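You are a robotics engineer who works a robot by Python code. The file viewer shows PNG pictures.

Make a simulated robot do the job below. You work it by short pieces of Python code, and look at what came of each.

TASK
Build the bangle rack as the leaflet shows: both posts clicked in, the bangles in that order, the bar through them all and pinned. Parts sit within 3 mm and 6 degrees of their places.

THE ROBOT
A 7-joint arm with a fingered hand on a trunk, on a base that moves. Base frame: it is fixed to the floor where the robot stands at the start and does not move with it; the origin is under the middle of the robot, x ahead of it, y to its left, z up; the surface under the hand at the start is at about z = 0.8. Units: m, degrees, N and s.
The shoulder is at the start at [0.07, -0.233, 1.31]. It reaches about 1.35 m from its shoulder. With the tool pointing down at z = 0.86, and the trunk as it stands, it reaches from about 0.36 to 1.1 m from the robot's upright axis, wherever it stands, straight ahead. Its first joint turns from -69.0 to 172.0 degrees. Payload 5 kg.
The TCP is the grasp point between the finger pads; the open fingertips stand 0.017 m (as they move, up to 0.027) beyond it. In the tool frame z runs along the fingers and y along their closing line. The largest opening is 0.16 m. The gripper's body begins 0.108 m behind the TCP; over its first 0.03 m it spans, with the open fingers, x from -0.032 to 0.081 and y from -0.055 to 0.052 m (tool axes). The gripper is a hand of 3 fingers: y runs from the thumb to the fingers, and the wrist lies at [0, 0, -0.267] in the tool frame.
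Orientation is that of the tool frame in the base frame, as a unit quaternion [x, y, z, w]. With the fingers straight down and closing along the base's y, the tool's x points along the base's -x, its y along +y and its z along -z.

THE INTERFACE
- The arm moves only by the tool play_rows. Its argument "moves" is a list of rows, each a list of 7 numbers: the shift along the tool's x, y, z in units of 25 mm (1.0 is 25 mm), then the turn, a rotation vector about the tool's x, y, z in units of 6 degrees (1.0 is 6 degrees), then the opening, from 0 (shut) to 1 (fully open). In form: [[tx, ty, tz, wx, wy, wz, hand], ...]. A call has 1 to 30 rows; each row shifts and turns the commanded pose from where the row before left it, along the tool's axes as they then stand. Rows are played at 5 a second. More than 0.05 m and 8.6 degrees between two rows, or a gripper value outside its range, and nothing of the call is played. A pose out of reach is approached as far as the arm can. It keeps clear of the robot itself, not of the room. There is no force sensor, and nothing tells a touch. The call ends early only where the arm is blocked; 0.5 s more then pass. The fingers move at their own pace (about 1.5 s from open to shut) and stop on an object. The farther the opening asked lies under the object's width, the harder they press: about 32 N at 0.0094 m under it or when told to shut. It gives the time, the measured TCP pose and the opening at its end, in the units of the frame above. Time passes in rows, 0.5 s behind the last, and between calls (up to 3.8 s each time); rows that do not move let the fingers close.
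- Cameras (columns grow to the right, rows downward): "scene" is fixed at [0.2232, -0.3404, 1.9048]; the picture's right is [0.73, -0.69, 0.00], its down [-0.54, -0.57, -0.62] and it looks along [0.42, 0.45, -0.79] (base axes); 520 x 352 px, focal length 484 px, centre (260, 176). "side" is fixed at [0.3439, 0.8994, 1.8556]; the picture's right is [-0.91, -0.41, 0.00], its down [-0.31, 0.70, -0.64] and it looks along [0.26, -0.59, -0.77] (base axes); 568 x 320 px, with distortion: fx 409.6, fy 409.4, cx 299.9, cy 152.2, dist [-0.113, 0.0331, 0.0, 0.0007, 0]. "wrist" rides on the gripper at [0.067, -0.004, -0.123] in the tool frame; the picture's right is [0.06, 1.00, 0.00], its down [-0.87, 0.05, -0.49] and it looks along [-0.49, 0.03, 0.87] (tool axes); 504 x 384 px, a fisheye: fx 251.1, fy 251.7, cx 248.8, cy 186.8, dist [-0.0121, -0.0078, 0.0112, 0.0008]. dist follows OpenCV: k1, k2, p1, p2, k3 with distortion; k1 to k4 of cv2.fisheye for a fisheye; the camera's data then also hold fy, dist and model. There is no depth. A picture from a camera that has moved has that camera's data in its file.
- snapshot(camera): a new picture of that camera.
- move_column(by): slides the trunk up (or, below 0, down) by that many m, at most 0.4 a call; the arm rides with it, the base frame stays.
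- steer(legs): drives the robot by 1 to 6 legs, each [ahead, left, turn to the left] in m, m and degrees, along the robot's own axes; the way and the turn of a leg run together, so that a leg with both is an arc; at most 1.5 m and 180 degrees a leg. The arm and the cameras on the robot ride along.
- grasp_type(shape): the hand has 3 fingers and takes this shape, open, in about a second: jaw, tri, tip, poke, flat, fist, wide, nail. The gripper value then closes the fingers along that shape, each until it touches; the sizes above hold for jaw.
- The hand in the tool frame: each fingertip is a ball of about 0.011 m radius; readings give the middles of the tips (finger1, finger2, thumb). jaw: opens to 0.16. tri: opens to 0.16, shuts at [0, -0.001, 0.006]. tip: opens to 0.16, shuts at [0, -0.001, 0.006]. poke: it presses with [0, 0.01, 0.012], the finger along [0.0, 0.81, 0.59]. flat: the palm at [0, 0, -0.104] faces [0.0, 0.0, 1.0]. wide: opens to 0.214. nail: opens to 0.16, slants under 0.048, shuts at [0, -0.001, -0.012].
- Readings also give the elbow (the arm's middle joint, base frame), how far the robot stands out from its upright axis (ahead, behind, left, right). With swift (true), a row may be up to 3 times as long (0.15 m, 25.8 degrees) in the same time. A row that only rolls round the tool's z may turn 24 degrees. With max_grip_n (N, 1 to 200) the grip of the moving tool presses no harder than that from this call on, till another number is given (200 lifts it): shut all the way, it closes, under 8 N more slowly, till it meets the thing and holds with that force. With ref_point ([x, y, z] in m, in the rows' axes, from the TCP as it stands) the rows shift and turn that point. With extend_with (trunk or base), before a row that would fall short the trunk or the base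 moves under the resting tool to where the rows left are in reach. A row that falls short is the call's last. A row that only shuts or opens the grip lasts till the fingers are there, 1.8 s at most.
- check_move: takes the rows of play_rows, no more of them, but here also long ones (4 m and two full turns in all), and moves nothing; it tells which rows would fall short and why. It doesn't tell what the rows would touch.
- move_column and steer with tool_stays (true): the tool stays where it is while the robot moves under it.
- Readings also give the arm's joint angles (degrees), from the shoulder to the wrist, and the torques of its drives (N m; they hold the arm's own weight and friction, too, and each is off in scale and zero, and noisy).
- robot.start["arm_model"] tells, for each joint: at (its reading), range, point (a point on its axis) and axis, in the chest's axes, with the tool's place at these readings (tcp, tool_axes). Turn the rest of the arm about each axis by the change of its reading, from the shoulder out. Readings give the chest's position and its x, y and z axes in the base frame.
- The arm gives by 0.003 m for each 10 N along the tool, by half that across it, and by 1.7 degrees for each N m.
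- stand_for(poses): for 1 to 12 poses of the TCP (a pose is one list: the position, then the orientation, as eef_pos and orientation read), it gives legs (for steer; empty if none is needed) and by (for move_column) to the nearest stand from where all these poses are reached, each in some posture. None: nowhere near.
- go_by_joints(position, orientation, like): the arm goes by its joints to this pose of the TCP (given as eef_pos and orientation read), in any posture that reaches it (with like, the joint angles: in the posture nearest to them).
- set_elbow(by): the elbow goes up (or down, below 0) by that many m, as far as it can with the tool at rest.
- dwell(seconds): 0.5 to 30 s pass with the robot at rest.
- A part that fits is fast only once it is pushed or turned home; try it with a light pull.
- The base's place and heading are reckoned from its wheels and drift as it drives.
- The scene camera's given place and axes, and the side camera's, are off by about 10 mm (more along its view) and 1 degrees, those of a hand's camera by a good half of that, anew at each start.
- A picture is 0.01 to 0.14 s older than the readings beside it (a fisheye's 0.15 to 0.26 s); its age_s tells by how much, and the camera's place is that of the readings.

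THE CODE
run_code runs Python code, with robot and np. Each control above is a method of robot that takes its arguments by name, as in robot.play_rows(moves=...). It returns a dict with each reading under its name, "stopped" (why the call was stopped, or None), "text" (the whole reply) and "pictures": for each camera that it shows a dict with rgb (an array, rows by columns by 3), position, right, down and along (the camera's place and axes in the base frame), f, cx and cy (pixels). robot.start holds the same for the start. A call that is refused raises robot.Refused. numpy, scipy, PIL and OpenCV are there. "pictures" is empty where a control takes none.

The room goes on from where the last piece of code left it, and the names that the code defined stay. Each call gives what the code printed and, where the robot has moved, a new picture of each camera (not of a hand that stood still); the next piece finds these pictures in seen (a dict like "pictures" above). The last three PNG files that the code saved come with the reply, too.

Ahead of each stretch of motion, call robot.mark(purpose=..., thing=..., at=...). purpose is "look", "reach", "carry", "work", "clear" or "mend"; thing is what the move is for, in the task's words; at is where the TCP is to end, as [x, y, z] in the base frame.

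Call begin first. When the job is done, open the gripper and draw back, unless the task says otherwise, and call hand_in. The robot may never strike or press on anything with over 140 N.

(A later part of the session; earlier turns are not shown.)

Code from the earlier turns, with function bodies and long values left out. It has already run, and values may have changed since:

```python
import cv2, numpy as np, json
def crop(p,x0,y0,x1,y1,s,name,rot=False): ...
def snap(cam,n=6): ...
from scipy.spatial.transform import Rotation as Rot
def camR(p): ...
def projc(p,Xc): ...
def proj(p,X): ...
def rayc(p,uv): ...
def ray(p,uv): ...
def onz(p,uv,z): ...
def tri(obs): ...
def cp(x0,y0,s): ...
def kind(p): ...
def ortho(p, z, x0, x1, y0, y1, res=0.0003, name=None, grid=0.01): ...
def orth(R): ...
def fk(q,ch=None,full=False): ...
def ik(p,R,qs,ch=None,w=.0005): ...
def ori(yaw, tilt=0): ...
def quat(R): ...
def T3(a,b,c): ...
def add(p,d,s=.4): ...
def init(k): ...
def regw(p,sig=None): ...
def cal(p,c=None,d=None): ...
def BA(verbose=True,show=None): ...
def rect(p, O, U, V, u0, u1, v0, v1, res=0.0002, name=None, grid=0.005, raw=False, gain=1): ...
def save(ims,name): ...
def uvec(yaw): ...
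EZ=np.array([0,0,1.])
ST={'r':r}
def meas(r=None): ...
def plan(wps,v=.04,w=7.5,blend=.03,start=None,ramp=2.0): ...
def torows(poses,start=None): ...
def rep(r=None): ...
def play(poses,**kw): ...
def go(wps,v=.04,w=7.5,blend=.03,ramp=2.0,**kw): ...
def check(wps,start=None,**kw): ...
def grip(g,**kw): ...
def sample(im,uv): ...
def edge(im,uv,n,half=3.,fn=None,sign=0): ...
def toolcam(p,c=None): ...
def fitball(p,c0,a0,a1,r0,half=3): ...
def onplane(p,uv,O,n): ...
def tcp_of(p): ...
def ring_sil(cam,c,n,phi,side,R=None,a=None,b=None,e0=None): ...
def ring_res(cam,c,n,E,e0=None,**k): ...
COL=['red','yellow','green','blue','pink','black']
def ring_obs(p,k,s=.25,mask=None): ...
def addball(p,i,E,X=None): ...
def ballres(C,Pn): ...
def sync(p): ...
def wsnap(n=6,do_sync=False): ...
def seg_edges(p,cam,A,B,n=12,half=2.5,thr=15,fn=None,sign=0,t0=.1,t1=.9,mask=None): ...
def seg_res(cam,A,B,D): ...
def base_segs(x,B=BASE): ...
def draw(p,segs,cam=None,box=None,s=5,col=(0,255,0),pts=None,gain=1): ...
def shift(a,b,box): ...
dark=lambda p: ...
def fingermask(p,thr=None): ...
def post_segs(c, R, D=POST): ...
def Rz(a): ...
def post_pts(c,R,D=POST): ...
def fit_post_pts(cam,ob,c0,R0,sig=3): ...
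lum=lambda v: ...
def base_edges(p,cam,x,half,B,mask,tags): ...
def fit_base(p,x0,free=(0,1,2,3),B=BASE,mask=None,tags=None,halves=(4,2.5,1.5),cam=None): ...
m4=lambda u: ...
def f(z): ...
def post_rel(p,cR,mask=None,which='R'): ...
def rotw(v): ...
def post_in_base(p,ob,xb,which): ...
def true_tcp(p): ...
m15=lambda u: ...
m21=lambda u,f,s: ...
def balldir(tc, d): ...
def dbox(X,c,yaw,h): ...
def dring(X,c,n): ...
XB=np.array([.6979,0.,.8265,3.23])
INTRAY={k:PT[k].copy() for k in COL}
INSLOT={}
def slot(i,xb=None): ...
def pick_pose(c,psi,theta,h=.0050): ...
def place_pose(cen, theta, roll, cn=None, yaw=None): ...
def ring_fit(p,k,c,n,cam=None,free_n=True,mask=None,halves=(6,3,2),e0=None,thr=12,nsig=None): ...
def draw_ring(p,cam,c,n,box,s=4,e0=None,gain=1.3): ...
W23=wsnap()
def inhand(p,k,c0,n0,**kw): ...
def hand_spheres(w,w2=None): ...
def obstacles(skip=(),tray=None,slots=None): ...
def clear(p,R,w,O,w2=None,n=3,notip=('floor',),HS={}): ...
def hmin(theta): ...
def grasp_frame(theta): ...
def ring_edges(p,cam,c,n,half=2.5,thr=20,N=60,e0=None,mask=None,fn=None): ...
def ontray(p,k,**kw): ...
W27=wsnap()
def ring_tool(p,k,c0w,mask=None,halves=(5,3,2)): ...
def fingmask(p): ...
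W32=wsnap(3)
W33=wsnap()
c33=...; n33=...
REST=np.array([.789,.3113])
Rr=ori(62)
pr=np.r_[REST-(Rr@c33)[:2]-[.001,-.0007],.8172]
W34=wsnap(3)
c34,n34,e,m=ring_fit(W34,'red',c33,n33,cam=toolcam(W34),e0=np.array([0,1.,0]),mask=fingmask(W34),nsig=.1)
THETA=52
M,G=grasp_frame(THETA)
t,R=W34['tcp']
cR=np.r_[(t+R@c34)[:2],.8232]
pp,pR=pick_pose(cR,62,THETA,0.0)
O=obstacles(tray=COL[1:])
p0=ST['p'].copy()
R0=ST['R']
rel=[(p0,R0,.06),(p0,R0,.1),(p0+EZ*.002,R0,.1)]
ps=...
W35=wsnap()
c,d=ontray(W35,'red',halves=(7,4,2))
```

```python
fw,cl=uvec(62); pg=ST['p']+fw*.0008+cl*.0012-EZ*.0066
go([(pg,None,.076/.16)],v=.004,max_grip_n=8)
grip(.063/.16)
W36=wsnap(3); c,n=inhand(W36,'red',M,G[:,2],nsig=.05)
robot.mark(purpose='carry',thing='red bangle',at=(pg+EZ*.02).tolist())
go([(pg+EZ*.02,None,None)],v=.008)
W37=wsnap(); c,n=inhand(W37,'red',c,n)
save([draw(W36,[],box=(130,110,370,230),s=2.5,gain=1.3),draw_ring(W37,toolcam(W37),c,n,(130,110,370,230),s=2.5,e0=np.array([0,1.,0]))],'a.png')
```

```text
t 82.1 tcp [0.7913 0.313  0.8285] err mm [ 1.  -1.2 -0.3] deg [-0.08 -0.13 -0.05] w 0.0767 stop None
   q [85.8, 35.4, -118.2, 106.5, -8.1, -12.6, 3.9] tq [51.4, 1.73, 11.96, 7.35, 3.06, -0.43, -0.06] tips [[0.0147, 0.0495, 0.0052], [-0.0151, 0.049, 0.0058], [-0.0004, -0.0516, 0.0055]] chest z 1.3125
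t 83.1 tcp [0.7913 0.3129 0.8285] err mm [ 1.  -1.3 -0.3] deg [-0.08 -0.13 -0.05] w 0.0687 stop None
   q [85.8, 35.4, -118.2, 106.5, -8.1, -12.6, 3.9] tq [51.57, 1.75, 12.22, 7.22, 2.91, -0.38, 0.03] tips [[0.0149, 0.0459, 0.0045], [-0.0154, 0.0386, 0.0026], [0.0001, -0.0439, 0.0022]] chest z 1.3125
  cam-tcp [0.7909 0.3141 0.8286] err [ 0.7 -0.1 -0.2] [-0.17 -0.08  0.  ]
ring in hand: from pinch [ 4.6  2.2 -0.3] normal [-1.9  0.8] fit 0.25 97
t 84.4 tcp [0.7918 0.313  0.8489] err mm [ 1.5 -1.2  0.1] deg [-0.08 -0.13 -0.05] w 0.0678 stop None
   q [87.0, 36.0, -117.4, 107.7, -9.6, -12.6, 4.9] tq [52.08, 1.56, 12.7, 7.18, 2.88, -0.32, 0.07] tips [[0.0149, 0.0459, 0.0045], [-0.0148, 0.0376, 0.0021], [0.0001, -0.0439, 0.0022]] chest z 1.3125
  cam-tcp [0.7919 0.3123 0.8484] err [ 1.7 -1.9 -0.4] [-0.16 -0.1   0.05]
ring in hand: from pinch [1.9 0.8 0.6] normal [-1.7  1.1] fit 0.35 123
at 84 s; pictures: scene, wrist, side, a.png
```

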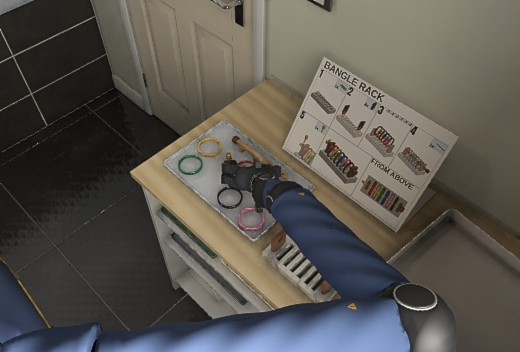

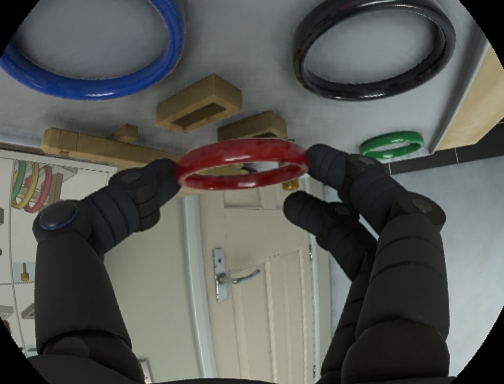

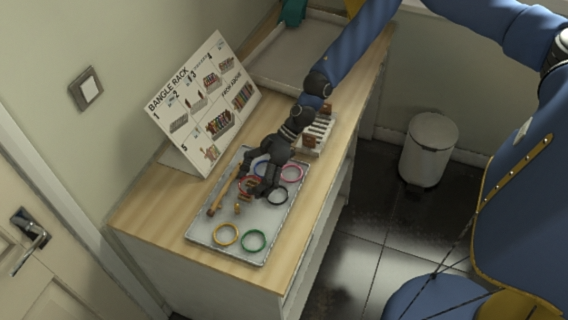

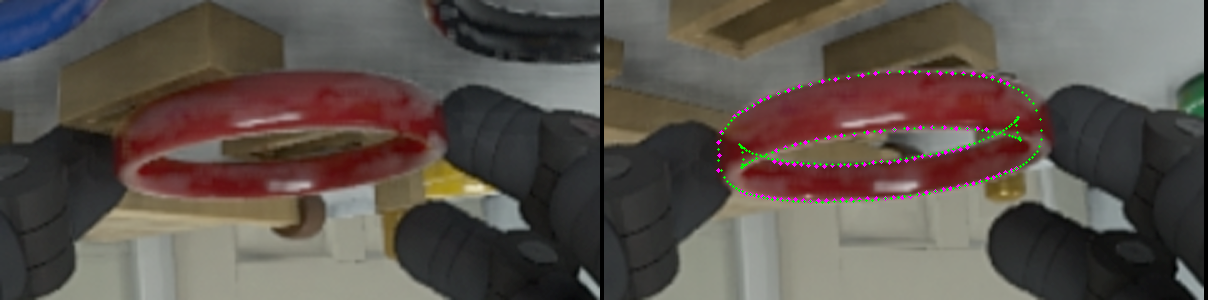

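```python
HAND=(c.copy(),n.copy())
def place_pose(cen,roll=5,hand=None,xb=None):
    c,n=hand or HAND; xb=XB if xb is None else xb; ux,uy=uvec(xb[3])
    a=G[:,1]-n*(G[:,1]@n); a/=np.linalg.norm(a); Gh=np.c_[np.cross(a,n),a,n]
    R=Rot.from_rotvec(-uy*np.radians(roll)).as_matrix()@np.c_[-EZ,ux,-uy]@Gh.T
    return cen-R@c,R
for roll in(0,5,8,12):
    p,R=place_pose(slot(0)+EZ*.021,roll); print(roll,clear(p+EZ*.002,R,.068,obstacles(tray=COL[1:]),w2=.056))
CHN=np.array(ST['r']['chest position'])
def qpath(ps):
    q=np.array(ST['r']['joint angles']); out=[]
    for p,R,g in ps: q,e,a=ik(p,R,q,CHN,w=.004); out.append(np.r_[q,e*1000])
    return np.array(out)
ph,Rh=place_pose(slot(0)+EZ*.043,8)
print(np.degrees(Rot.from_matrix(ST['R'].T@Rh).as_rotvec()))
wps=[(ST['p']+[-.005,-.01,.045],None,None,.025),(np.r_[ph[:2],.945],Rh,None,.04),(ph,None,None,.018)]
ps=plan(wps,w=8.2,blend=.025); print(len(ps)); print(np.round(qpath(ps[::2])))
O=obstacles(tray=COL[1:]); print([clear(p,R,.068,O,w2=.056,n=1)[0] for p,R,g in ps])
check(wps,w=8.2,blend=.025)
```

```text
0 [(-6.9, 'base', 'f2tipnail'), (18.0, 'postL', 'f1tip'), (19.2, 'floor', 'f2')]
5 [(-4.2, 'base', 'f2tipnail'), (17.8, 'postL', 'f1tip'), (22.4, 'floor', 'f2')]
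8 [(-2.8, 'base', 'f2tipnail'), (17.6, 'postL', 'f1tip'), (24.3, 'floor', 'f2')]
12 [(-0.8, 'base', 'f2tipnail'), (17.2, 'postL', 'f1tip'), (26.8, 'floor', 'th')]
[ 16.2903  18.2994 151.6202]
26
[[  87.   36. -117.  107.  -10.  -12.    5.    0.]
 [  89.   39. -115.  111.  -14.  -12.   12.    0.]
 [  90.   42. -113.  113.  -19.  -13.   28.    0.]
 [  90.   44. -111.  115.  -23.  -12.   44.    0.]
 [  90.   46. -110.  116.  -28.  -10.   60.    0.]
 [  91.   49. -108.  117.  -32.   -8.   76.    0.]
 [  91.   51. -107.  117.  -36.   -4.   91.    0.]
 [  91.   54. -105.  117.  -39.   -0.  105.    0.]
 [  91.   56. -104.  116.  -41.    4.  119.    0.]
 [  90.   59. -102.  116.  -43.    9.  132.    0.]
 [  89.   62. -101.  115.  -44.   13.  145.    0.]
 [  86.   62. -102.  113.  -42.   13.  147.    0.]
 [  84.   61. -102.  112.  -40.   12.  145.    0.]]
[(9.7, 'bar', 'thtipnail'), (21.6, 'bar', 'thtipnail'), (40.8, 'bar', 'thtipnail'), (47.6, 'bar', 'thtipnail'), (50.0, 'blue', 'thtipnail'), (51.9, 'blue', 'thtipnail'), (52.8, 'rim', 'thtip'), (47.8, 'rim', 'thtipnail'), (43.9, 'postL', 'th'), (32.1, 'postL', 'th'), (26.2, 'postL', 'th'), (24.0, 'postL', 'th'), (22.3, 'postL', 'th'), (21.5, 'postL', 'th'), (19.7, 'postL', 'th'), (17.6, 'postL', 'thtip'), (16.3, 'postL', 'thtipnail'), (18.0, 'postL', 'thtipnail'), (27.0, 'postL', 'thtipnail'), (37.5, 'postL', 'thtipnail'), (44.1, 'postL', 'thtip'), (34.7, 'postL', 'thtip'), (23.3, 'postL', 'thtip'), (18.7, 'postL', 'thtip'), (17.6, 'postL', 'f1tip'), (16.4, 'base', 'f2tipnail')]
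26 every row is in reach
fingertips at the last pose, as now bent (base frame): [[0.741, 0.059, 0.879], [0.732, 0.036, 0.86], [0.651, 0.055, 0.866]]
at 84 s; pictures: scene, wrist, side
```

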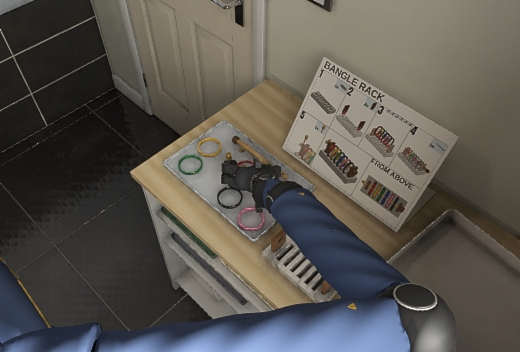

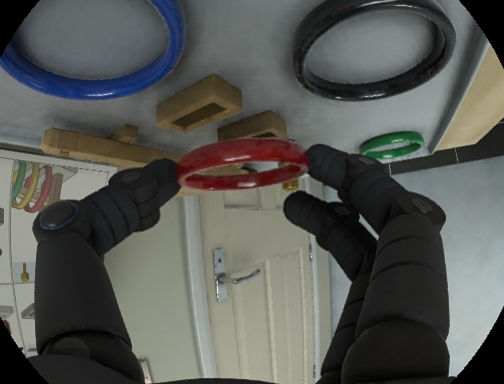

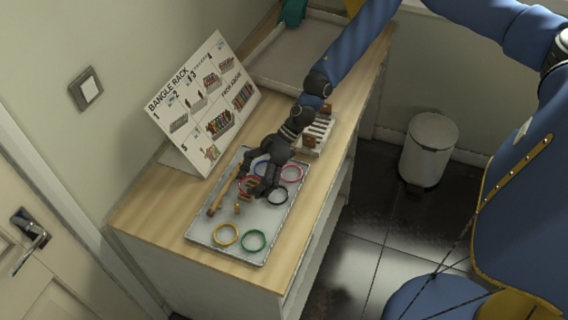

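```python
wps=[(ST['p']+[-.005,-.01,.06],None,None,.03),(np.r_[ph[:2],.948],Rh,None,.04),(ph,None,None,.02)]
robot.mark(purpose='carry',thing='red bangle',at=ph.tolist())
go(wps,w=8.2,blend=.022)
W38=wsnap(); c,n=inhand(W38,'red',*HAND)
save([draw_ring(W38,toolcam(W38),c,n,(110,20,400,300),s=4,e0=np.array([0,1.,0]))],'a.png')
```

```text
t 90.0 tcp [0.6951 0.0485 0.8711] err mm [ 1.4 -1.2  2.1] deg [-0.42 -0.19 -0.17] w 0.0678 stop None
   q [86.4, 61.2, -105.6, 113.1, -38.7, 11.7, 146.1] tq [41.41, 3.25, 12.88, 7.13, 2.2, 0.04, -0.02] tips [[0.0149, 0.0459, 0.0045], [-0.0148, 0.0376, 0.0021], [0.0001, -0.0439, 0.0022]] chest z 1.3094
  cam-tcp [0.6956 0.0494 0.8697] err [ 1.9 -0.4  0.6] [-0.49 -0.37 -0.12]
ring in hand: from pinch [-0.5  1.7  1. ] normal [-0.8  1.1] fit 0.42 120
at 90 s; pictures: scene, wrist, side, a.png
```

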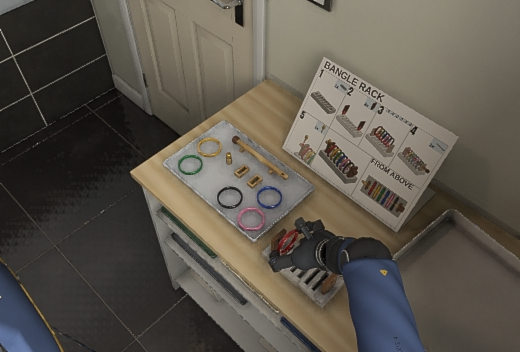

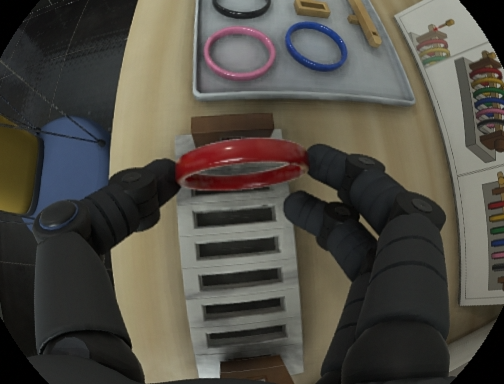

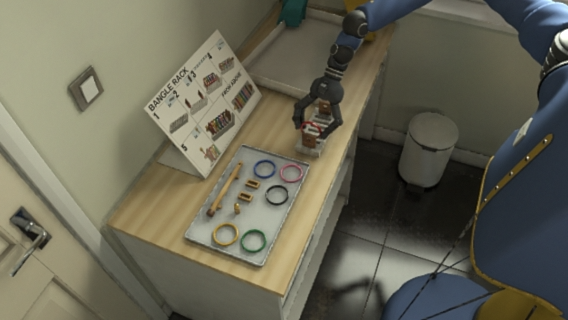

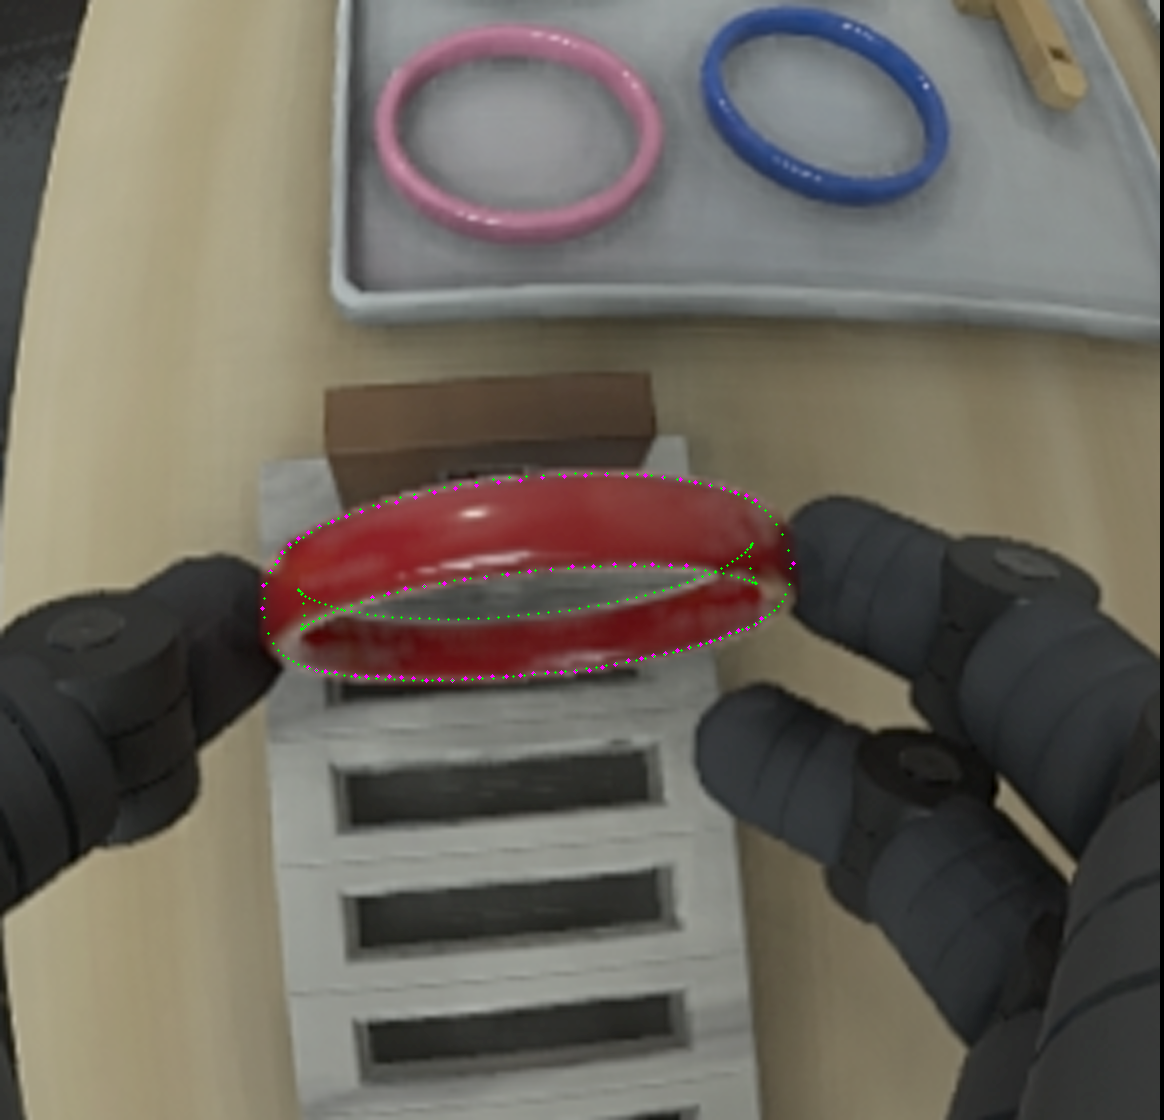

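```python
def basemask(p,ymin=195):
    fm=fingmask(p); return lambda u: u[1]<ymin and 165<u[0]<320 or (280<u[0] and 185<u[1]<300 and fm(u))
def ring_rel(p,i,hand,xb):
    t,R=p['tcp']; c=t+R@hand[0]; n=R@hand[1]; ux,uy=uvec(xb[3]); Mx=np.c_[ux,uy,EZ]
    dn=-EZ+n*n[2]; dn/=np.linalg.norm(dn); bot=c+dn*.0361
    print('centre-slot',np.round((c-slot(i,xb))@Mx*1000,1),'bottom',np.round((bot-slot(i,xb))@Mx*1000,1),'normal (x,z) deg',np.round(np.degrees(n@Mx)[[0,2]],1)); return c,n
xb,e,m=fit_base(W38,XB,mask=basemask(W38),halves=(6,3,2)); print(xb,e,m)
ring_rel(W38,0,(c,n),xb)
ux,uy=uvec(xb[3])
save([rect(W38,xb[:3],ux,uy,-.05,.05,-.09,.07,.00016,grid=.005),draw(W38,base_segs(xb),box=(165,120,320,370),s=4,pts=np.vstack([e[2] for e in fit_base.E]))],'a.png')
```

```text
[ 0.6963 -0.0007  0.8259  2.8758] 0.25 184
centre-slot [ 3.7 -0.3 46.7] bottom [ 3.7 -0.1 10.6] normal (x,z) deg [ 0.3 -0.4]
at 90 s; pictures: a.png
```

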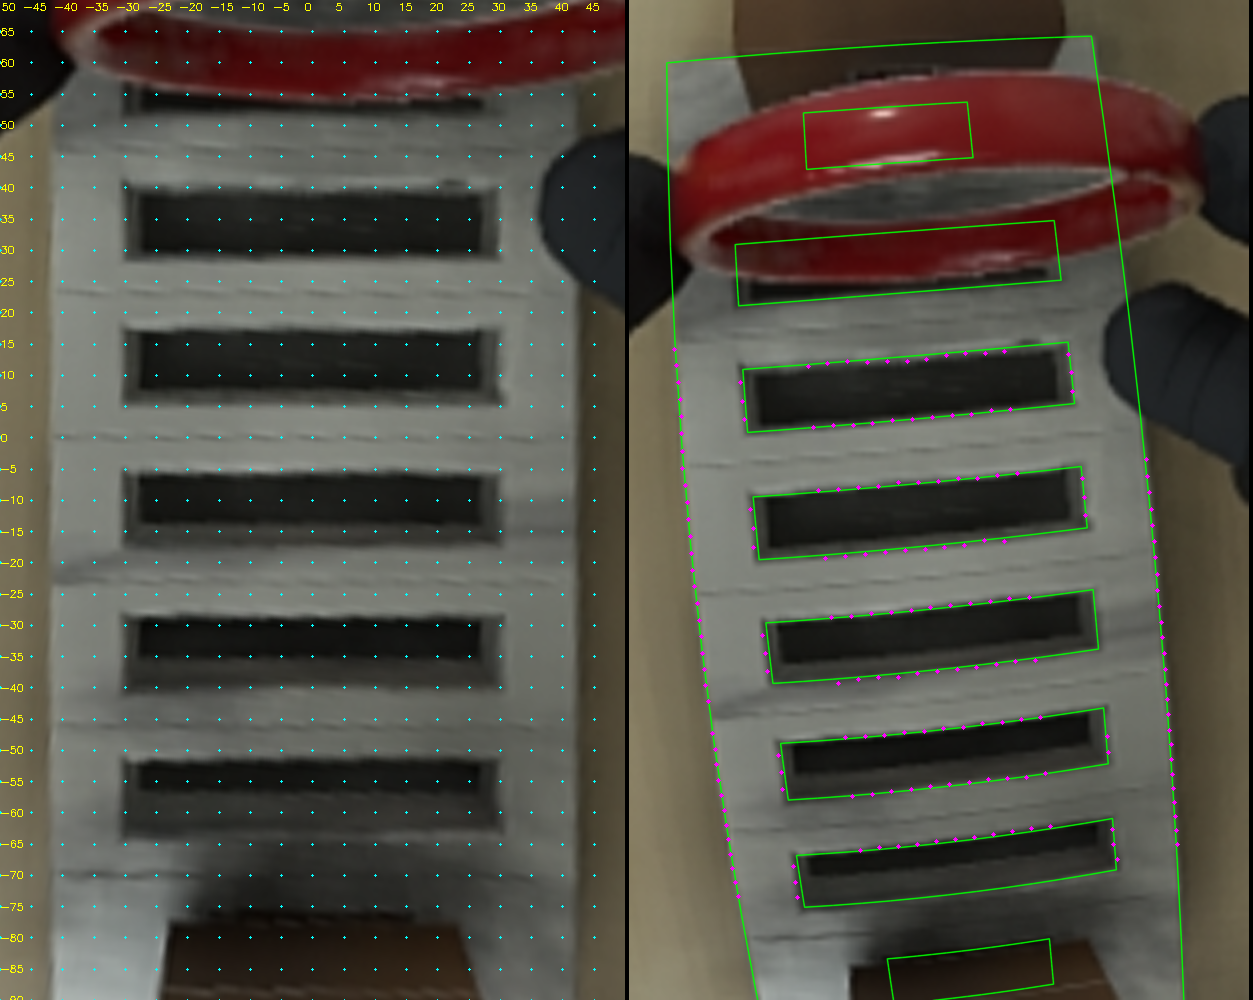

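```python
HAND=(c+G[:,0]*.001,n); XB=np.array([.6972,-.0004,.8262,3.0])
d=-ux*.0036+uy*.0002; p1=ST['p']+d-EZ*.0225
robot.mark(purpose='carry',thing='red bangle',at=p1.tolist())
go([(ST['p']+d-EZ*.007,None,None,.005),(p1,None,None,.005)],blend=.003)
W39=wsnap(); c,n=inhand(W39,'red',*HAND); xb,e,m=fit_base(W39,xb,mask=basemask(W39),halves=(5,3,2)); print(xb,e,m); ring_rel(W39,0,(c,n),xb)
save([draw_ring(W39,toolcam(W39),c,n,(130,100,380,260),s=4.5,e0=np.array([0,1.,0]))],'a.png')
```

```text
t 91.6 tcp [0.6915 0.0498 0.8486] err mm [1.4 0.1 2.1] deg [-0.33 -0.45 -0.18] w 0.0677 stop None
   q [84.4, 60.9, -106.2, 112.5, -37.0, 10.5, 144.5] tq [37.75, 4.83, 8.98, 6.66, 1.0, -0.35, 0.09] tips [[0.0148, 0.0447, 0.0042], [-0.0148, 0.0376, 0.0021], [0.0001, -0.0439, 0.0022]] chest z 1.3142
  cam-tcp [0.6919 0.0493 0.8488] err [ 1.9 -0.5  2.3] [-0.54 -0.59 -0.04]
ring in hand: from pinch [0.2 1.4 1.1] normal [-1.1  1.6] fit 0.4 114
[ 0.6973 -0.0014  0.8259  3.5231] 0.3 172
centre-slot [-0.5  0.5 25. ] bottom [ -0.5   0.5 -11.1] normal (x,z) deg [0.2 0. ]
at 92 s; pictures: scene, wrist, side, a.png
```

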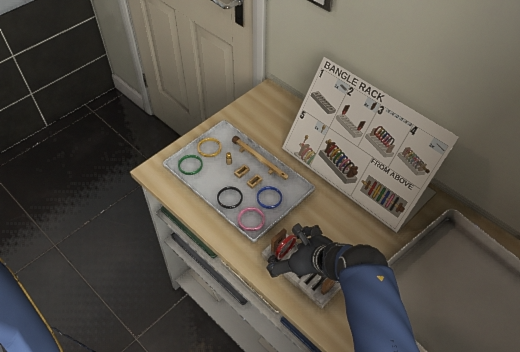

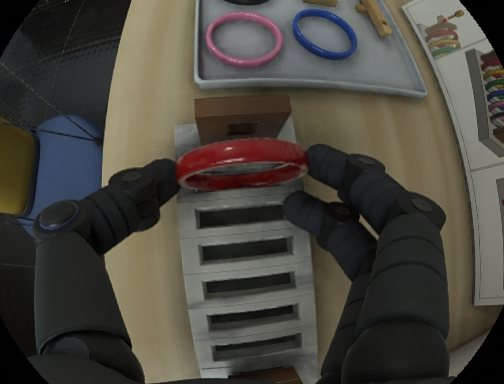

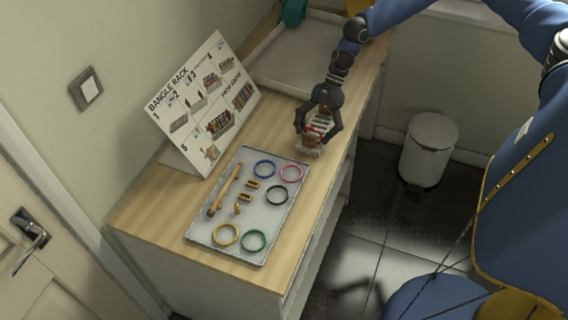

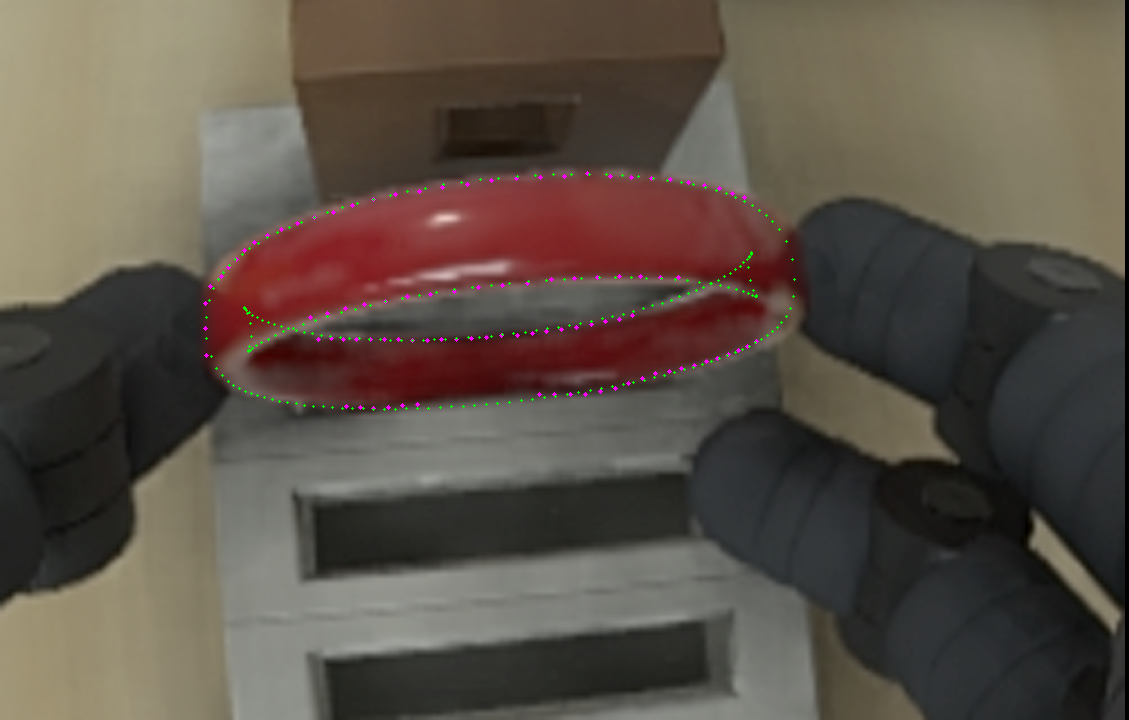

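```python
def hand_spheres(w,w2=None):
    out=[]
    def itp(w,tab): return np.array([np.interp(w,[.0,.022,.048,.068,.076,.092,.16],[t[i] for t in tab]) for i in range(len(tab[0]))])/1000
    FT=[(11,-12,35,-23,58,-56),(21,-12.5,45,-23.8,65,-58.6),(34,-9,55,-23,68,-60),(44,3.7,60,-19.5,66,-59),(48.5,5.7,62,-18.5,65.5,-59),(54.7,6,68,-19,68.6,-61),(90.5,6,83.4,-23.6,68.5,-60.6)]
    TT=[(-12,-13,-37,-22,-62,-56),(-25,-14,-50,-22.8,-69,-58.9),(-37,-10,-57,-24,-71,-60),(-46.4,2.4,-55,-22,-69,-59),(-51,5.2,-56.5,-21,-70,-60),(-59.5,5,-62.7,-21,-72.5,-62),(-91.5,5,-87,-20.5,-70,-57)]
    for nm,x,tab,r,yb,ww,L,D in(('f1',.015,FT,.0098,.045,w,.0077,.0077),('f2',-.015,FT,.0098,.045,w if w2 is None else w2,.0077,.0077),('th',0,TT,.011,-.043,w,.0095,.009)):
        v=itp(ww,tab); J=[np.array([x,v[0],v[1]]),np.array([x,v[2],v[3]]),np.array([x,v[4],v[5]]),np.array([x,yb,-.115])]
        out.append((nm+'tip',J[0],r)); a=J[0]-J[1]; a/=np.linalg.norm(a); d=np.array([0,a[2],-a[1]])*np.sign(yb)
        for s in(-1,1): out.append((nm+'tipnail',J[0]+L*a+D*d+[s*.006,0,0],0))
        for k in range(3):
            for t in np.linspace(0,1,7)[1:]: out.append((nm,J[k]+(J[k+1]-J[k])*t,r+.0002+.0012*k))
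    for x in np.linspace(-.035,.035,5):
        for y in np.linspace(-.057,.057,9):
            for z in(-.104,-.135,-.167): out.append(('palm',np.array([x,y,z]),0))
    for x,z in((.045,-.115),(.06,-.108),(.081,-.115),(.081,-.14)):
        for y in(-.018,-.004,.010): out.append(('cam',np.array([x,y,z]),.001))
    out.append(('wrist',np.array([0,0,-.2]),.04)); out.append(('wrist',np.array([0,0,-.267]),.055))
    return [o[0] for o in out],np.array([o[1] for o in out]),np.array([o[2] for o in out])
clear.__defaults__[-1].clear()
_ob2=obstacles
def obstacles(skip=(),tray=None,slots=None):
    O=_ob2(skip,tray,slots); ux,uy=uvec(3.2)
    for y in(.2855,.337): O['stand%.2f'%(y-.001)]=lambda X,y=y:dbox(X,np.array([.796-(y-.2855)*.055,y,.810]),3.2,np.array([.021,.0107,.0056]))
    bc=np.array([.8612,.335,.8213]); O['bar']=lambda X:np.min([dbox(X,bc,3.2,np.array([.006,.11,.006])),dbox(X,bc+uy*.1,3.2,np.array([.011,.009,.011])),
        dbox(X,bc+uy*.056-[0,0,.011],3.2,np.array([.016,.005,.0055])),dbox(X,bc-uy*.055-[0,0,.011],3.2,np.array([.016,.005,.0055]))],0)
    return O
def hmin(theta,w=.068):
    M,G=grasp_frame(theta); nm,C,r=hand_spheres(w); return -(((C-M)@G[:,2])-r)[[('tip' in a) for a in nm]].min()
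print([(th,round(hmin(th)*1000,1)) for th in(44,50,55,58,62,66)])
print('last stop',clear(*W39['tcp'],.068,obstacles(tray=[]),w2=.06,n=2),'2nd try',clear(W27['tcp'][0],W27['tcp'][1],.074,obstacles(tray=COL[1:]),notip=()),'1st',clear(*W23['tcp'],.082,obstacles(tray=COL[1:]),notip=()))
INTRAY.pop('red'); INSLOT[0]='red'
left=COL[1:]
for j,k in enumerate(COL[1:]):
    left=[a for a in left if a!=k]; O=obstacles(tray=left,slots=range(j+1)); O.pop('floor'); print(k)
    for th in(50,54,58,62):
        best=max((clear(*pick_pose(INTRAY[k],psi,th,hmin(th)-.0051),.075,O,n=2),psi) for psi in range(-40,120,3)); print('   in place',th,best)
```

```text
[(44, np.float64(12.6)), (50, np.float64(12.3)), (55, np.float64(11.8)), (58, np.float64(11.5)), (62, np.float64(11.1)), (66, np.float64(10.5))]
last stop [(4.0, 'base', 'f2tipnail'), (17.8, 'postL', 'f1tip')] 2nd try [(-0.1, 'floor', 'thtipnail'), (0.3, 'rim', 'f1'), (0.9, 'black', 'th')] 1st [(0.9, 'floor', 'thtipnail'), (0.9, 'rim', 'f1'), (5.1, 'black', 'th')]
yellow
   in place 50 ([(5.0, 'green', 'f1'), (6.0, 'bar', 'th')], 62)
   in place 54 ([(2.9, 'pin', 'th'), (3.9, 'green', 'f1')], 62)
   in place 58 ([(1.1, 'green', 'f1'), (1.2, 'pin', 'th')], 65)
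   in place 62 ([(-1.5, 'green', 'f1'), (-0.4, 'pin', 'th')], 68)
green
   in place 50 ([(4.3, 'rim', 'f1'), (46.3, 'pin', 'thtipnail')], 32)
   in place 54 ([(4.1, 'rim', 'f1'), (46.1, 'pin', 'thtipnail')], 32)
   in place 58 ([(3.5, 'rim', 'f1'), (43.1, 'black', 'th')], 32)
   in place 62 ([(2.0, 'rim', 'f1'), (41.9, 'black', 'th')], 29)
blue
   in place 50 ([(3.9, 'pink', 'th'), (4.5, 'stand0.28', 'f1')], -37)
   in place 54 ([(2.6, 'stand0.28', 'f1'), (3.8, 'pink', 'th')], -34)
   in place 58 ([(1.4, 'black', 'cam'), (1.4, 'stand0.28', 'f1')], -34)
   in place 62 ([(-1.1, 'black', 'cam'), (0.1, 'stand0.28', 'f1')], -34)
pink
   in place 50 ([(-3.1, 'rim', 'th'), (4.3, 'black', 'f1')], -31)
   in place 54 ([(-3.3, 'rim', 'th'), (3.3, 'black', 'f1')], -31)
   in place 58 ([(-4.3, 'rim', 'th'), (2.0, 'black', 'f1')], -31)
   in place 62 ([(-4.9, 'rim', 'thtip'), (-1.1, 'black', 'f1')], -25)
black
   in place 50 ([(14.1, 'rim', 'f1'), (43.3, 'stand0.34', 'f2tipnail')], 8)
   in place 54 ([(12.7, 'rim', 'f1'), (45.6, 'stand0.34', 'f2tipnail')], 8)
   in place 58 ([(10.3, 'rim', 'th'), (47.9, 'stand0.34', 'f2tipnail')], 8)
   in place 62 ([(7.1, 'rim', 'th'), (50.2, 'stand0.34', 'f2tipnail')], 8)
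at 92 s; pictures: none, as the robot has not moved
```

```python
RADIAL=.029; ZPICK=.8031
def rim_pose(c,yaw,z=ZPICK): return np.r_[c[:2]-uvec(yaw)[1][:2]*RADIAL,z],ori(yaw)
def pathclear(ps,O,n=2): return sorted(clear(p,R,round(g*.16,3),O,n=1)[0] for p,R,g in ps)[:n]
def leave_slot(unload=.0012):
    p0=ST['p']+EZ*unload; R0=ST['R']
    return [(p0,R0,ST['g']),(p0,R0,.074/.16),(p0+EZ*.001,R0,.084/.16),(p0+EZ*.002,R0,.086/.16)]
def to_rim(k,yaw,run=True,unload=.0012):
    rel=leave_slot(unload); p0=rel[-1][0]; pp,pR=rim_pose(INTRAY[k],yaw)
    O=obstacles(); O.pop('floor'); print('at pick',clear(pp,pR,.015,O))
    ps=plan([(np.r_[p0[:2],.935],None,None,.028),(np.r_[pp[:2],.89],pR,.015/.16,.045),(pp+EZ*.022,None,None,.025)],start=rel[-1],blend=.03,w=8.3)
    print(len(ps),'path',pathclear(ps[1:],O))
    if not run: return
    robot.mark(purpose='clear',thing=INSLOT[max(INSLOT)]+' bangle',at=[float(p0[0]),float(p0[1]),.92]); 
    robot.mark(purpose='clear',thing=INSLOT[max(INSLOT)]+' bangle',at=ps[3][0].tolist()); play(rel+ps[:4])
    robot.mark(purpose='reach',thing=k+' bangle',at=pp.tolist()); play(ps[4:])
ST['p'],ST['R']=W39['tcp'][0]-EZ*.0015,W39['tcp'][1]
to_rim('yellow',-35,run=False)
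```

```text
at pick [(2.6, 'yellow', 'f1tip'), (13.6, 'green', 'th'), (14.1, 'rim', 'f1')]
16 path [(13.2, 'yellow', 'f2tipnail'), (14.7, 'slot0', 'f2tip')]
at 92 s; pictures: none, as the robot has not moved
```

```python
def release_slot(k,unload=.0012):
    rel=leave_slot(unload); p0,R0,g=rel[-1]
    robot.mark(purpose='clear',thing=k+' bangle',at=(p0+EZ*.03).tolist())
    play(rel+plan([(p0+EZ*.03,None,None)],start=rel[-1],v=.018,ramp=1.5))
def to_rim(k,yaw):
    p0=ST['p']; pp,pR=rim_pose(INTRAY[k],yaw); O=obstacles(); O.pop('floor')
    ps=plan([(np.r_[p0[:2],.935],None,None,.03),(np.r_[pp[:2],.89],pR,.015/.16,.045),(pp+EZ*.022,None,None,.025)],blend=.03,w=8.3)
    pc=pathclear(ps,O); print(len(ps),'path',pc,'pick',clear(pp,pR,.015,O)); assert pc[0][0]>4
    robot.mark(purpose='reach',thing=k+' bangle',at=pp.tolist()); play(ps)
def look_rim(k):
    p=wsnap(); t,R=p['tcp']; c,n,e,m=ring_fit(p,k,INTRAY[k],EZ,free_n=False,mask=fingmask(p),halves=(7,4,2)); print(k,c,'expected',INTRAY[k],'in tool',np.round(R.T@(c-t)*1000,1),e,m)
    save([draw_ring(p,cal(p),c,EZ,(150,80,400,260),s=4,gain=1.5)],'a.png'); return p,c
release_slot('red')
Wr=wsnap(3); save([draw(Wr,[],box=(150,110,350,260),s=5,gain=1.3)],'b.png')
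to_rim('yellow',-35)
Wa,ca=look_rim('yellow')
```

```text
t 94.1 tcp [0.6928 0.0495 0.8812] err mm [0.9 0.2 0.7] deg [ 0.04  0.39 -0.32] w 0.0862 stop None
   q [89.2, 61.6, -107.2, 114.4, -38.8, 12.1, 147.6] tq [40.03, 1.05, 12.07, 6.46, 2.14, 0.12, -0.02] tips [[0.0151, 0.0529, 0.006], [-0.0149, 0.0535, 0.0074], [0.0005, -0.0552, 0.005]] chest z 1.3031
  cam-tcp [0.6931 0.0492 0.881 ] err [ 1.2 -0.1  0.5] [-0.01  0.25 -0.15]
15 path [(13.2, 'yellow', 'f2tipnail'), (17.9, 'slot0', 'f2tip')] pick [(2.6, 'yellow', 'f1tip'), (13.6, 'green', 'th'), (14.1, 'rim', 'f1')]
t 97.6 tcp [0.7681 0.4509 0.8262] err mm [1.5 1.5 1.1] deg [ 0.43  0.59 -0.28] w 0.0158 stop None
   q [97.2, -4.1, -116.8, 78.4, -64.2, 12.6, 119.0] tq [58.28, 3.99, 9.88, 0.5, -0.04, -0.62, 0.01] tips [[0.014, 0.0176, -0.0114], [-0.0148, 0.0178, -0.0121], [-0.0003, -0.0196, -0.0132]] chest z 1.3059
  cam-tcp [0.7668 0.4503 0.8269] err [0.2 0.9 1.8] [ 0.42  0.52 -0.17]
yellow [0.7828 0.4716 0.8105] expected [0.7832 0.4732 0.8101] in tool [-1.  26.6 16.4] 0.54 90
at 98 s; pictures: scene, wrist, side, b.png, a.png
```

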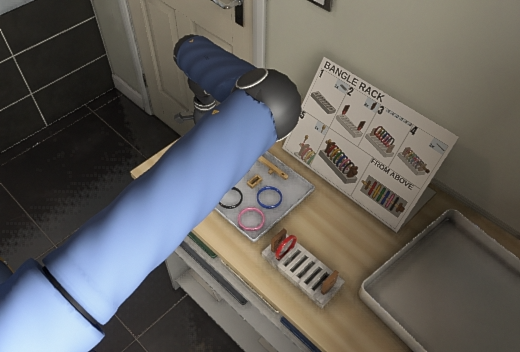

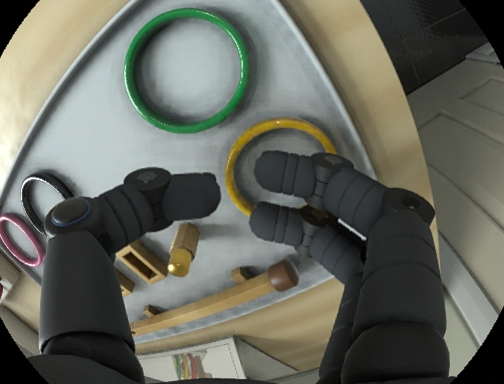

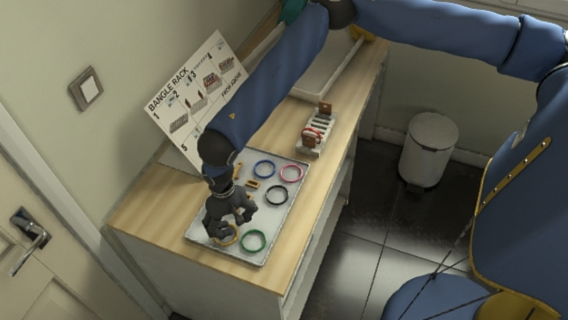

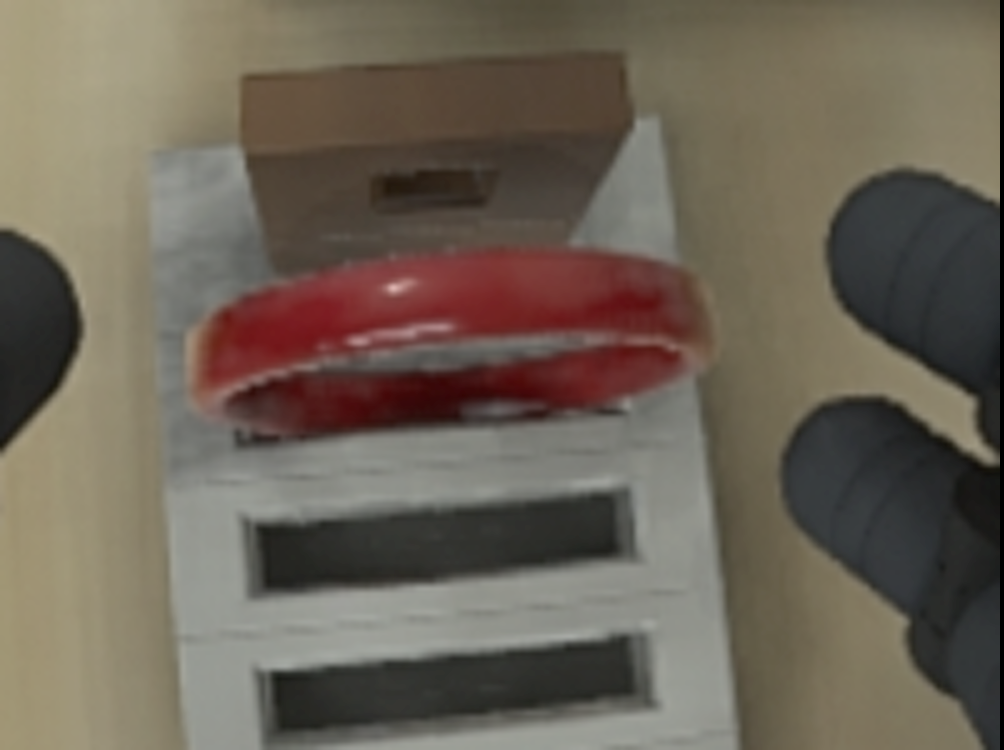

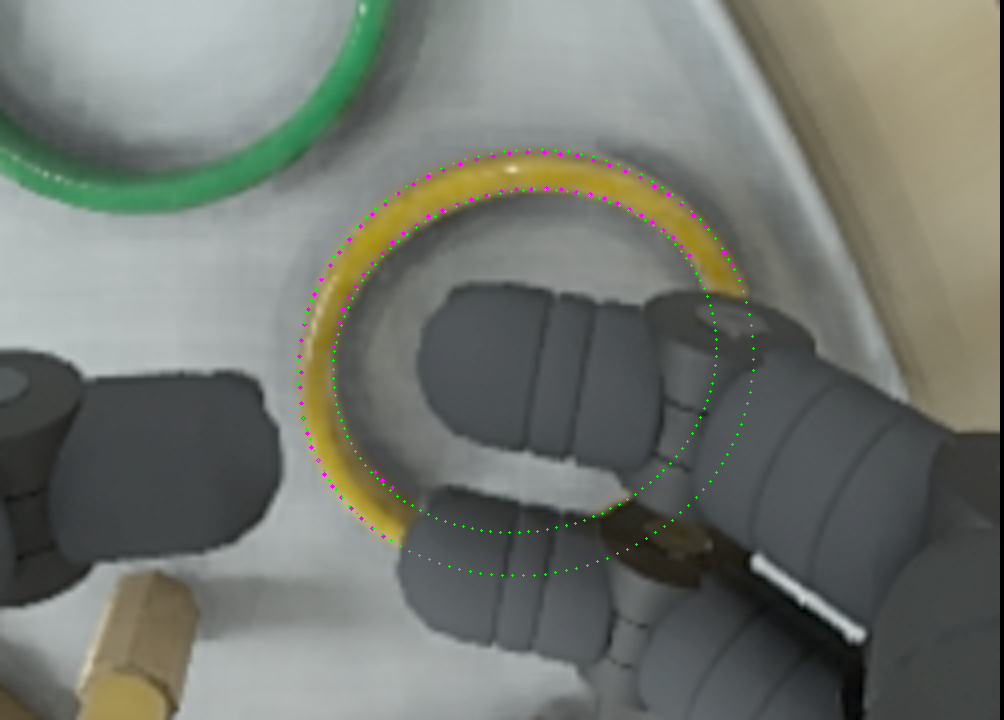

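```python
REST=np.array([.7885,.3113]); PSI=62
def do_rim(k,p,c,yaw):
    ST['p'],ST['R']=p['tcp'][0].copy(),p['tcp'][1].copy(); j0=ST['r']['joint torques'][0]
    z=ZPICK+.5*np.clip(c[2]-.8096,-.002,.002); pp,pR=rim_pose(c,yaw,z)
    robot.mark(purpose='reach',thing=k+' bangle',at=pp.tolist())
    go([(pp+EZ*.012,pR,None,.01),(pp,None,None,.007)],blend=.004)
    dz=ST['r']['joint torques'][0]-j0; print('shoulder torque change',round(dz,1))
    if dz<-3.5: raise RuntimeError('contact')
    grip(0,max_grip_n=5); w=ST['r']['gripper_width']
    if not .005<w<.012: raise RuntimeError('width')
    robot.mark(purpose='carry',thing=k+' bangle',at=(pp+EZ*.026).tolist())
    play([(pp+EZ*z/1000,pR,0) for z in(2,6,13,20,26)])
    q=wsnap(3); ch,nh,e,m=ring_fit(q,k,[0,.0298,-.007],[0,0,-1.],cam=toolcam(q),e0=np.array([0,1.,0]),mask=fingmask(q),nsig=.05,halves=(4,2)); print('in hand',ch,nh,e,m)
    save([draw_ring(q,toolcam(q),ch,nh,(150,80,400,260),s=3,gain=1.5,e0=np.array([0,1.,0]))],'b.png')
    if ST['r']['gripper_width']<.005 or m<25 or np.linalg.norm(ch-[0,.0298,-.007])>.004: raise RuntimeError('not held')
    ST['p'],ST['R']=q['tcp'][0].copy(),q['tcp'][1].copy(); return ch
def to_stands(k,ch,via=None):
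    Rr=ori(PSI); pr=np.r_[REST-(Rr@ch)[:2],.8147]
    wps=([] if via is None else [via])+[(np.r_[pr[:2],.834],Rr,None,.035),(pr,None,None,.008)]
    ps=plan(wps,blend=.012,w=8.3); O=obstacles(tray=[a for a in INTRAY if a!=k]); O.pop('floor')
    ph=np.linspace(0,6.28,36); rc=[]
    for p,R,g in ps[:-3]:
        X=p+R@ch+.0361*np.c_[np.cos(ph),np.sin(ph),0*ph]-EZ*.005; rc.append(min((round(float(f(X).min())*1000,1),n_) for n_,f in O.items()))
    pc=sorted(clear(p,R,.008,O,n=1)[0] for p,R,g in ps[:-3])[:2]; print(len(ps),'hand',pc,'bangle',min(rc)); assert pc[0][0]>3 and min(rc)[0]>3
    robot.mark(purpose='carry',thing=k+' bangle',at=pr.tolist()); play(ps)
    q=wsnap(2); t,R=q['tcp']; INTRAY[k]=np.r_[(t+R@ch)[:2],.8207]; print('set at',INTRAY[k])
    ST['p'],ST['R']=t.copy(),R.copy()
def to_across(k):
    pp,pR=pick_pose(INTRAY[k],PSI,THETA,0.0); p0=ST['p'].copy(); R0=ST['R']
    rel=[(p0,R0,.06),(p0,R0,.1),(p0+EZ*.002,R0,.1)]
    ps=plan([(p0+EZ*.022,None,.11,.012),(np.r_[(p0[:2]+pp[:2])/2,.866],ori(PSI,25),.42,.03),(pp+EZ*.028,pR,.082/.16,.03),(pp+EZ*.007,None,None,.012)],start=rel[-1],blend=.01,w=8.3)
    robot.mark(purpose='reach',thing=k+' bangle',at=pp.tolist()); play(rel+ps)
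    p=wsnap(); c,d=ontray(p,k,halves=(7,4,2)); save([draw_ring(p,cal(p),c,EZ,(110,90,400,230))],'a.png'); return p,c
ch=do_rim('yellow',Wa,ca,-35)
to_stands('yellow',ch,via=([.735,.385,.86],ori(10),None,.035))
Wb,cb=to_across('yellow')
```

```text
t 98.9 tcp [0.7644 0.4473 0.8042] err mm [-1.7 -0.5  0.6] deg [-0.22  0.07  0.31] w 0.0158 stop None
   q [95.8, -4.5, -118.3, 78.0, -63.0, 11.1, 118.6] tq [57.62, 2.77, 9.3, 0.34, -0.17, -0.5, 0.03] tips [[0.015, 0.0198, -0.0121], [-0.0148, 0.0178, -0.0121], [0.0006, -0.0187, -0.0128]] chest z 1.3099
shoulder torque change -0.7
t 99.8 tcp [0.7643 0.4474 0.8041] err mm [-1.8 -0.4  0.5] deg [-0.22  0.07  0.31] w 0.0086 stop None
   q [95.8, -4.5, -118.3, 78.1, -63.0, 11.0, 118.7] tq [57.42, 3.33, 9.82, 0.94, -0.16, -0.56, 0.02] tips [[0.015, 0.0149, -0.013], [-0.015, 0.0155, -0.0123], [0.0002, -0.016, -0.0129]] chest z 1.3099
t 101.2 tcp [0.7658 0.4478 0.8309] err mm [-0.3 -0.   1.3] deg [-0.25 -0.04  0.2 ] w 0.0082 stop None
   q [97.3, -4.0, -117.0, 79.1, -64.4, 11.8, 118.9] tq [57.2, 3.06, 9.6, 0.05, -0.22, -0.43, -0.12] tips [[0.015, 0.0149, -0.013], [-0.015, 0.0155, -0.0123], [-0.0006, -0.0151, -0.0132]] chest z 1.3099
  cam-tcp [0.7659 0.4473 0.8286] err [-0.3 -0.6 -1. ] [-0.01 -0.1   0.42]
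in hand [-0.0004  0.0297 -0.0032] [ 0.054   0.1236 -0.9909] 0.3 72
16 hand [(11.2, 'pin', 'f2tip'), (12.5, 'pin', 'f2')] bangle (-3.1, 'pin')
Traceback (most recent call last):
  File "code76", line 36, in <module>
    to_stands('yellow',ch,via=([.735,.385,.86],ori(10),None,.035))
    ~~~~~~~~~^^^^^^^^^^^^^^^^^^^^^^^^^^^^^^^^^^^^^^^^^^^^^^^^^^^^^
  File "code76", line 25, in to_stands
    pc=sorted(clear(p,R,.008,O,n=1)[0] for p,R,g in ps[:-3])[:2]; print(len(ps),'hand',pc,'bangle',min(rc)); assert pc[0][0]>3 and min(rc)[0]>3
                                                                                                                    ^^^^^^^^^^^^^^^^^^^^^^^^^^^
AssertionError
at 101 s; pictures: scene, wrist, side, b.png
```

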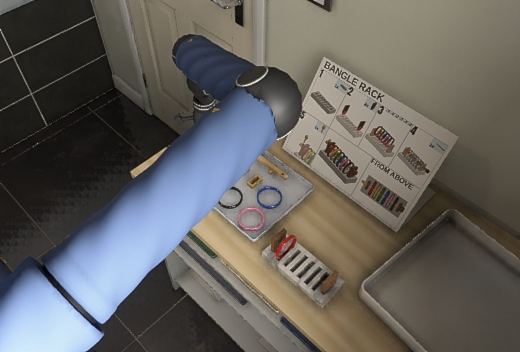

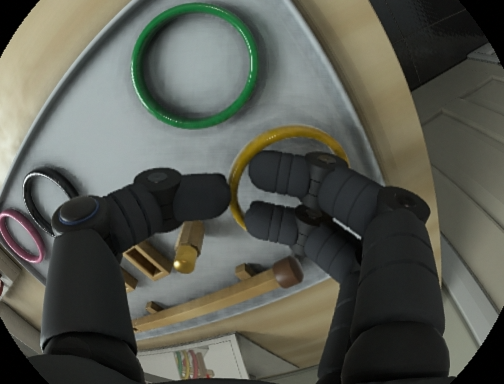

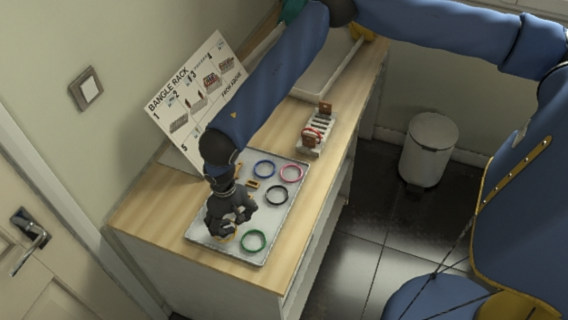

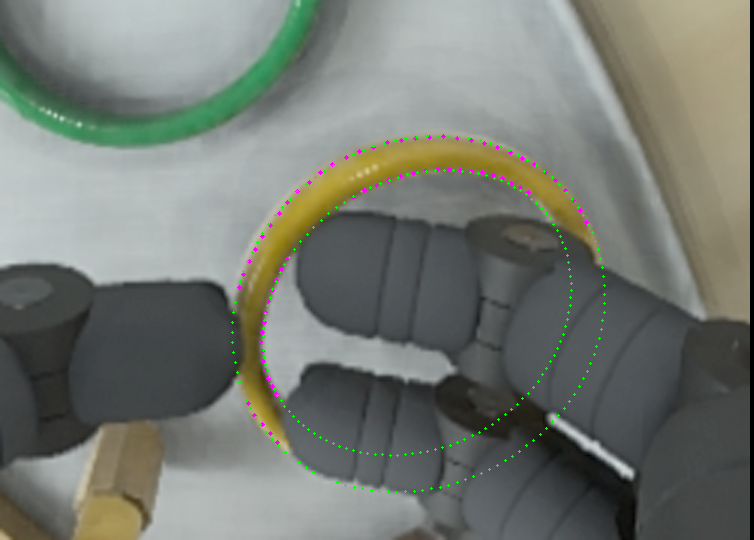

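```python
ch=np.array([-.0004,.0297,-.0032])
def to_stands(k,ch,via=None,zt=.836):
    Rr=ori(PSI); pr=np.r_[REST-(Rr@ch)[:2],.8150]
    wps=([] if via is None else [via])+[(np.r_[pr[:2],zt],Rr,None,.035),(pr,None,None,.012)]
    ps=plan(wps,blend=.012,w=8.3); O=obstacles(tray=[a for a in INTRAY if a!=k]); O.pop('floor')
    ph=np.linspace(0,6.28,36); rc=[]
    for p,R,g in ps[:-3]:
        X=p+R@ch+.0361*np.c_[np.cos(ph),np.sin(ph),0*ph]-EZ*.008; rc.append(min((round(float(f(X).min())*1000,1),n_) for n_,f in O.items()))
    pc=sorted(clear(p,R,.008,O,n=1)[0] for p,R,g in ps[:-3])[:2]; print(len(ps),'hand',pc,'bangle',min(rc)); assert pc[0][0]>3 and min(rc)[0]>2
    robot.mark(purpose='carry',thing=k+' bangle',at=pr.tolist()); play(ps)
    if ST['r']['gripper_width']<.005: raise RuntimeError('lost')
    q=wsnap(2); t,R=q['tcp']; INTRAY[k]=np.r_[(t+R@ch)[:2],.8207]; print('set at',INTRAY[k])
    ST['p'],ST['R']=t.copy(),R.copy()
to_stands('yellow',ch,via=([.75,.41,.876],ori(-5),None,.035),zt=.858)
Wb,cb=to_across('yellow')
```

```text
17 hand [(21.6, 'pin', 'f2tipnail'), (22.1, 'pin', 'f2tip')] bangle (8.7, 'pin')
t 105.0 tcp [0.8129 0.2957 0.8156] err mm [-1.6 -1.3  0.6] deg [-0.35 -0.08 -0.25] w 0.007 stop None
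   q [102.0, 5.7, -127.4, 84.6, -55.2, 14.7, 17.9] tq [56.11, 3.57, 6.61, -0.37, -0.12, -0.74, -0.05] tips [[0.0162, 0.0138, -0.0115], [-0.0149, 0.014, -0.0116], [-0.0009, -0.0156, -0.0127]] chest z 1.3095
  cam-tcp [0.8143 0.2957 0.8168] err [-0.2 -1.3  1.8] [-0.3   0.06 -0.05]
set at [0.7883 0.31   0.8207]
t 108.7 tcp [0.7888 0.3118 0.8356] err mm [-0.9  0.3 -0.3] deg [ 0.19  0.09 -0.29] w 0.0807 stop None
   q [86.2, 36.0, -117.9, 107.4, -8.5, -12.7, 4.3] tq [50.64, 2.1, 12.15, 7.62, 2.99, -0.34, -0.05] tips [[0.0154, 0.0505, 0.0056], [-0.0152, 0.0511, 0.0055], [0.0003, -0.0513, 0.0054]] chest z 1.31
  cam-tcp [0.7877 0.3116 0.835 ] err [-2.   0.2 -0.9] [ 0.17  0.1  -0.26]
yellow at [0.7881 0.3104 0.8192] from pinch [ 1.  -1.5 -7.6] normal [0.1 0.2] fit 0.38 103
at 109 s; pictures: scene, wrist, side, a.png
```

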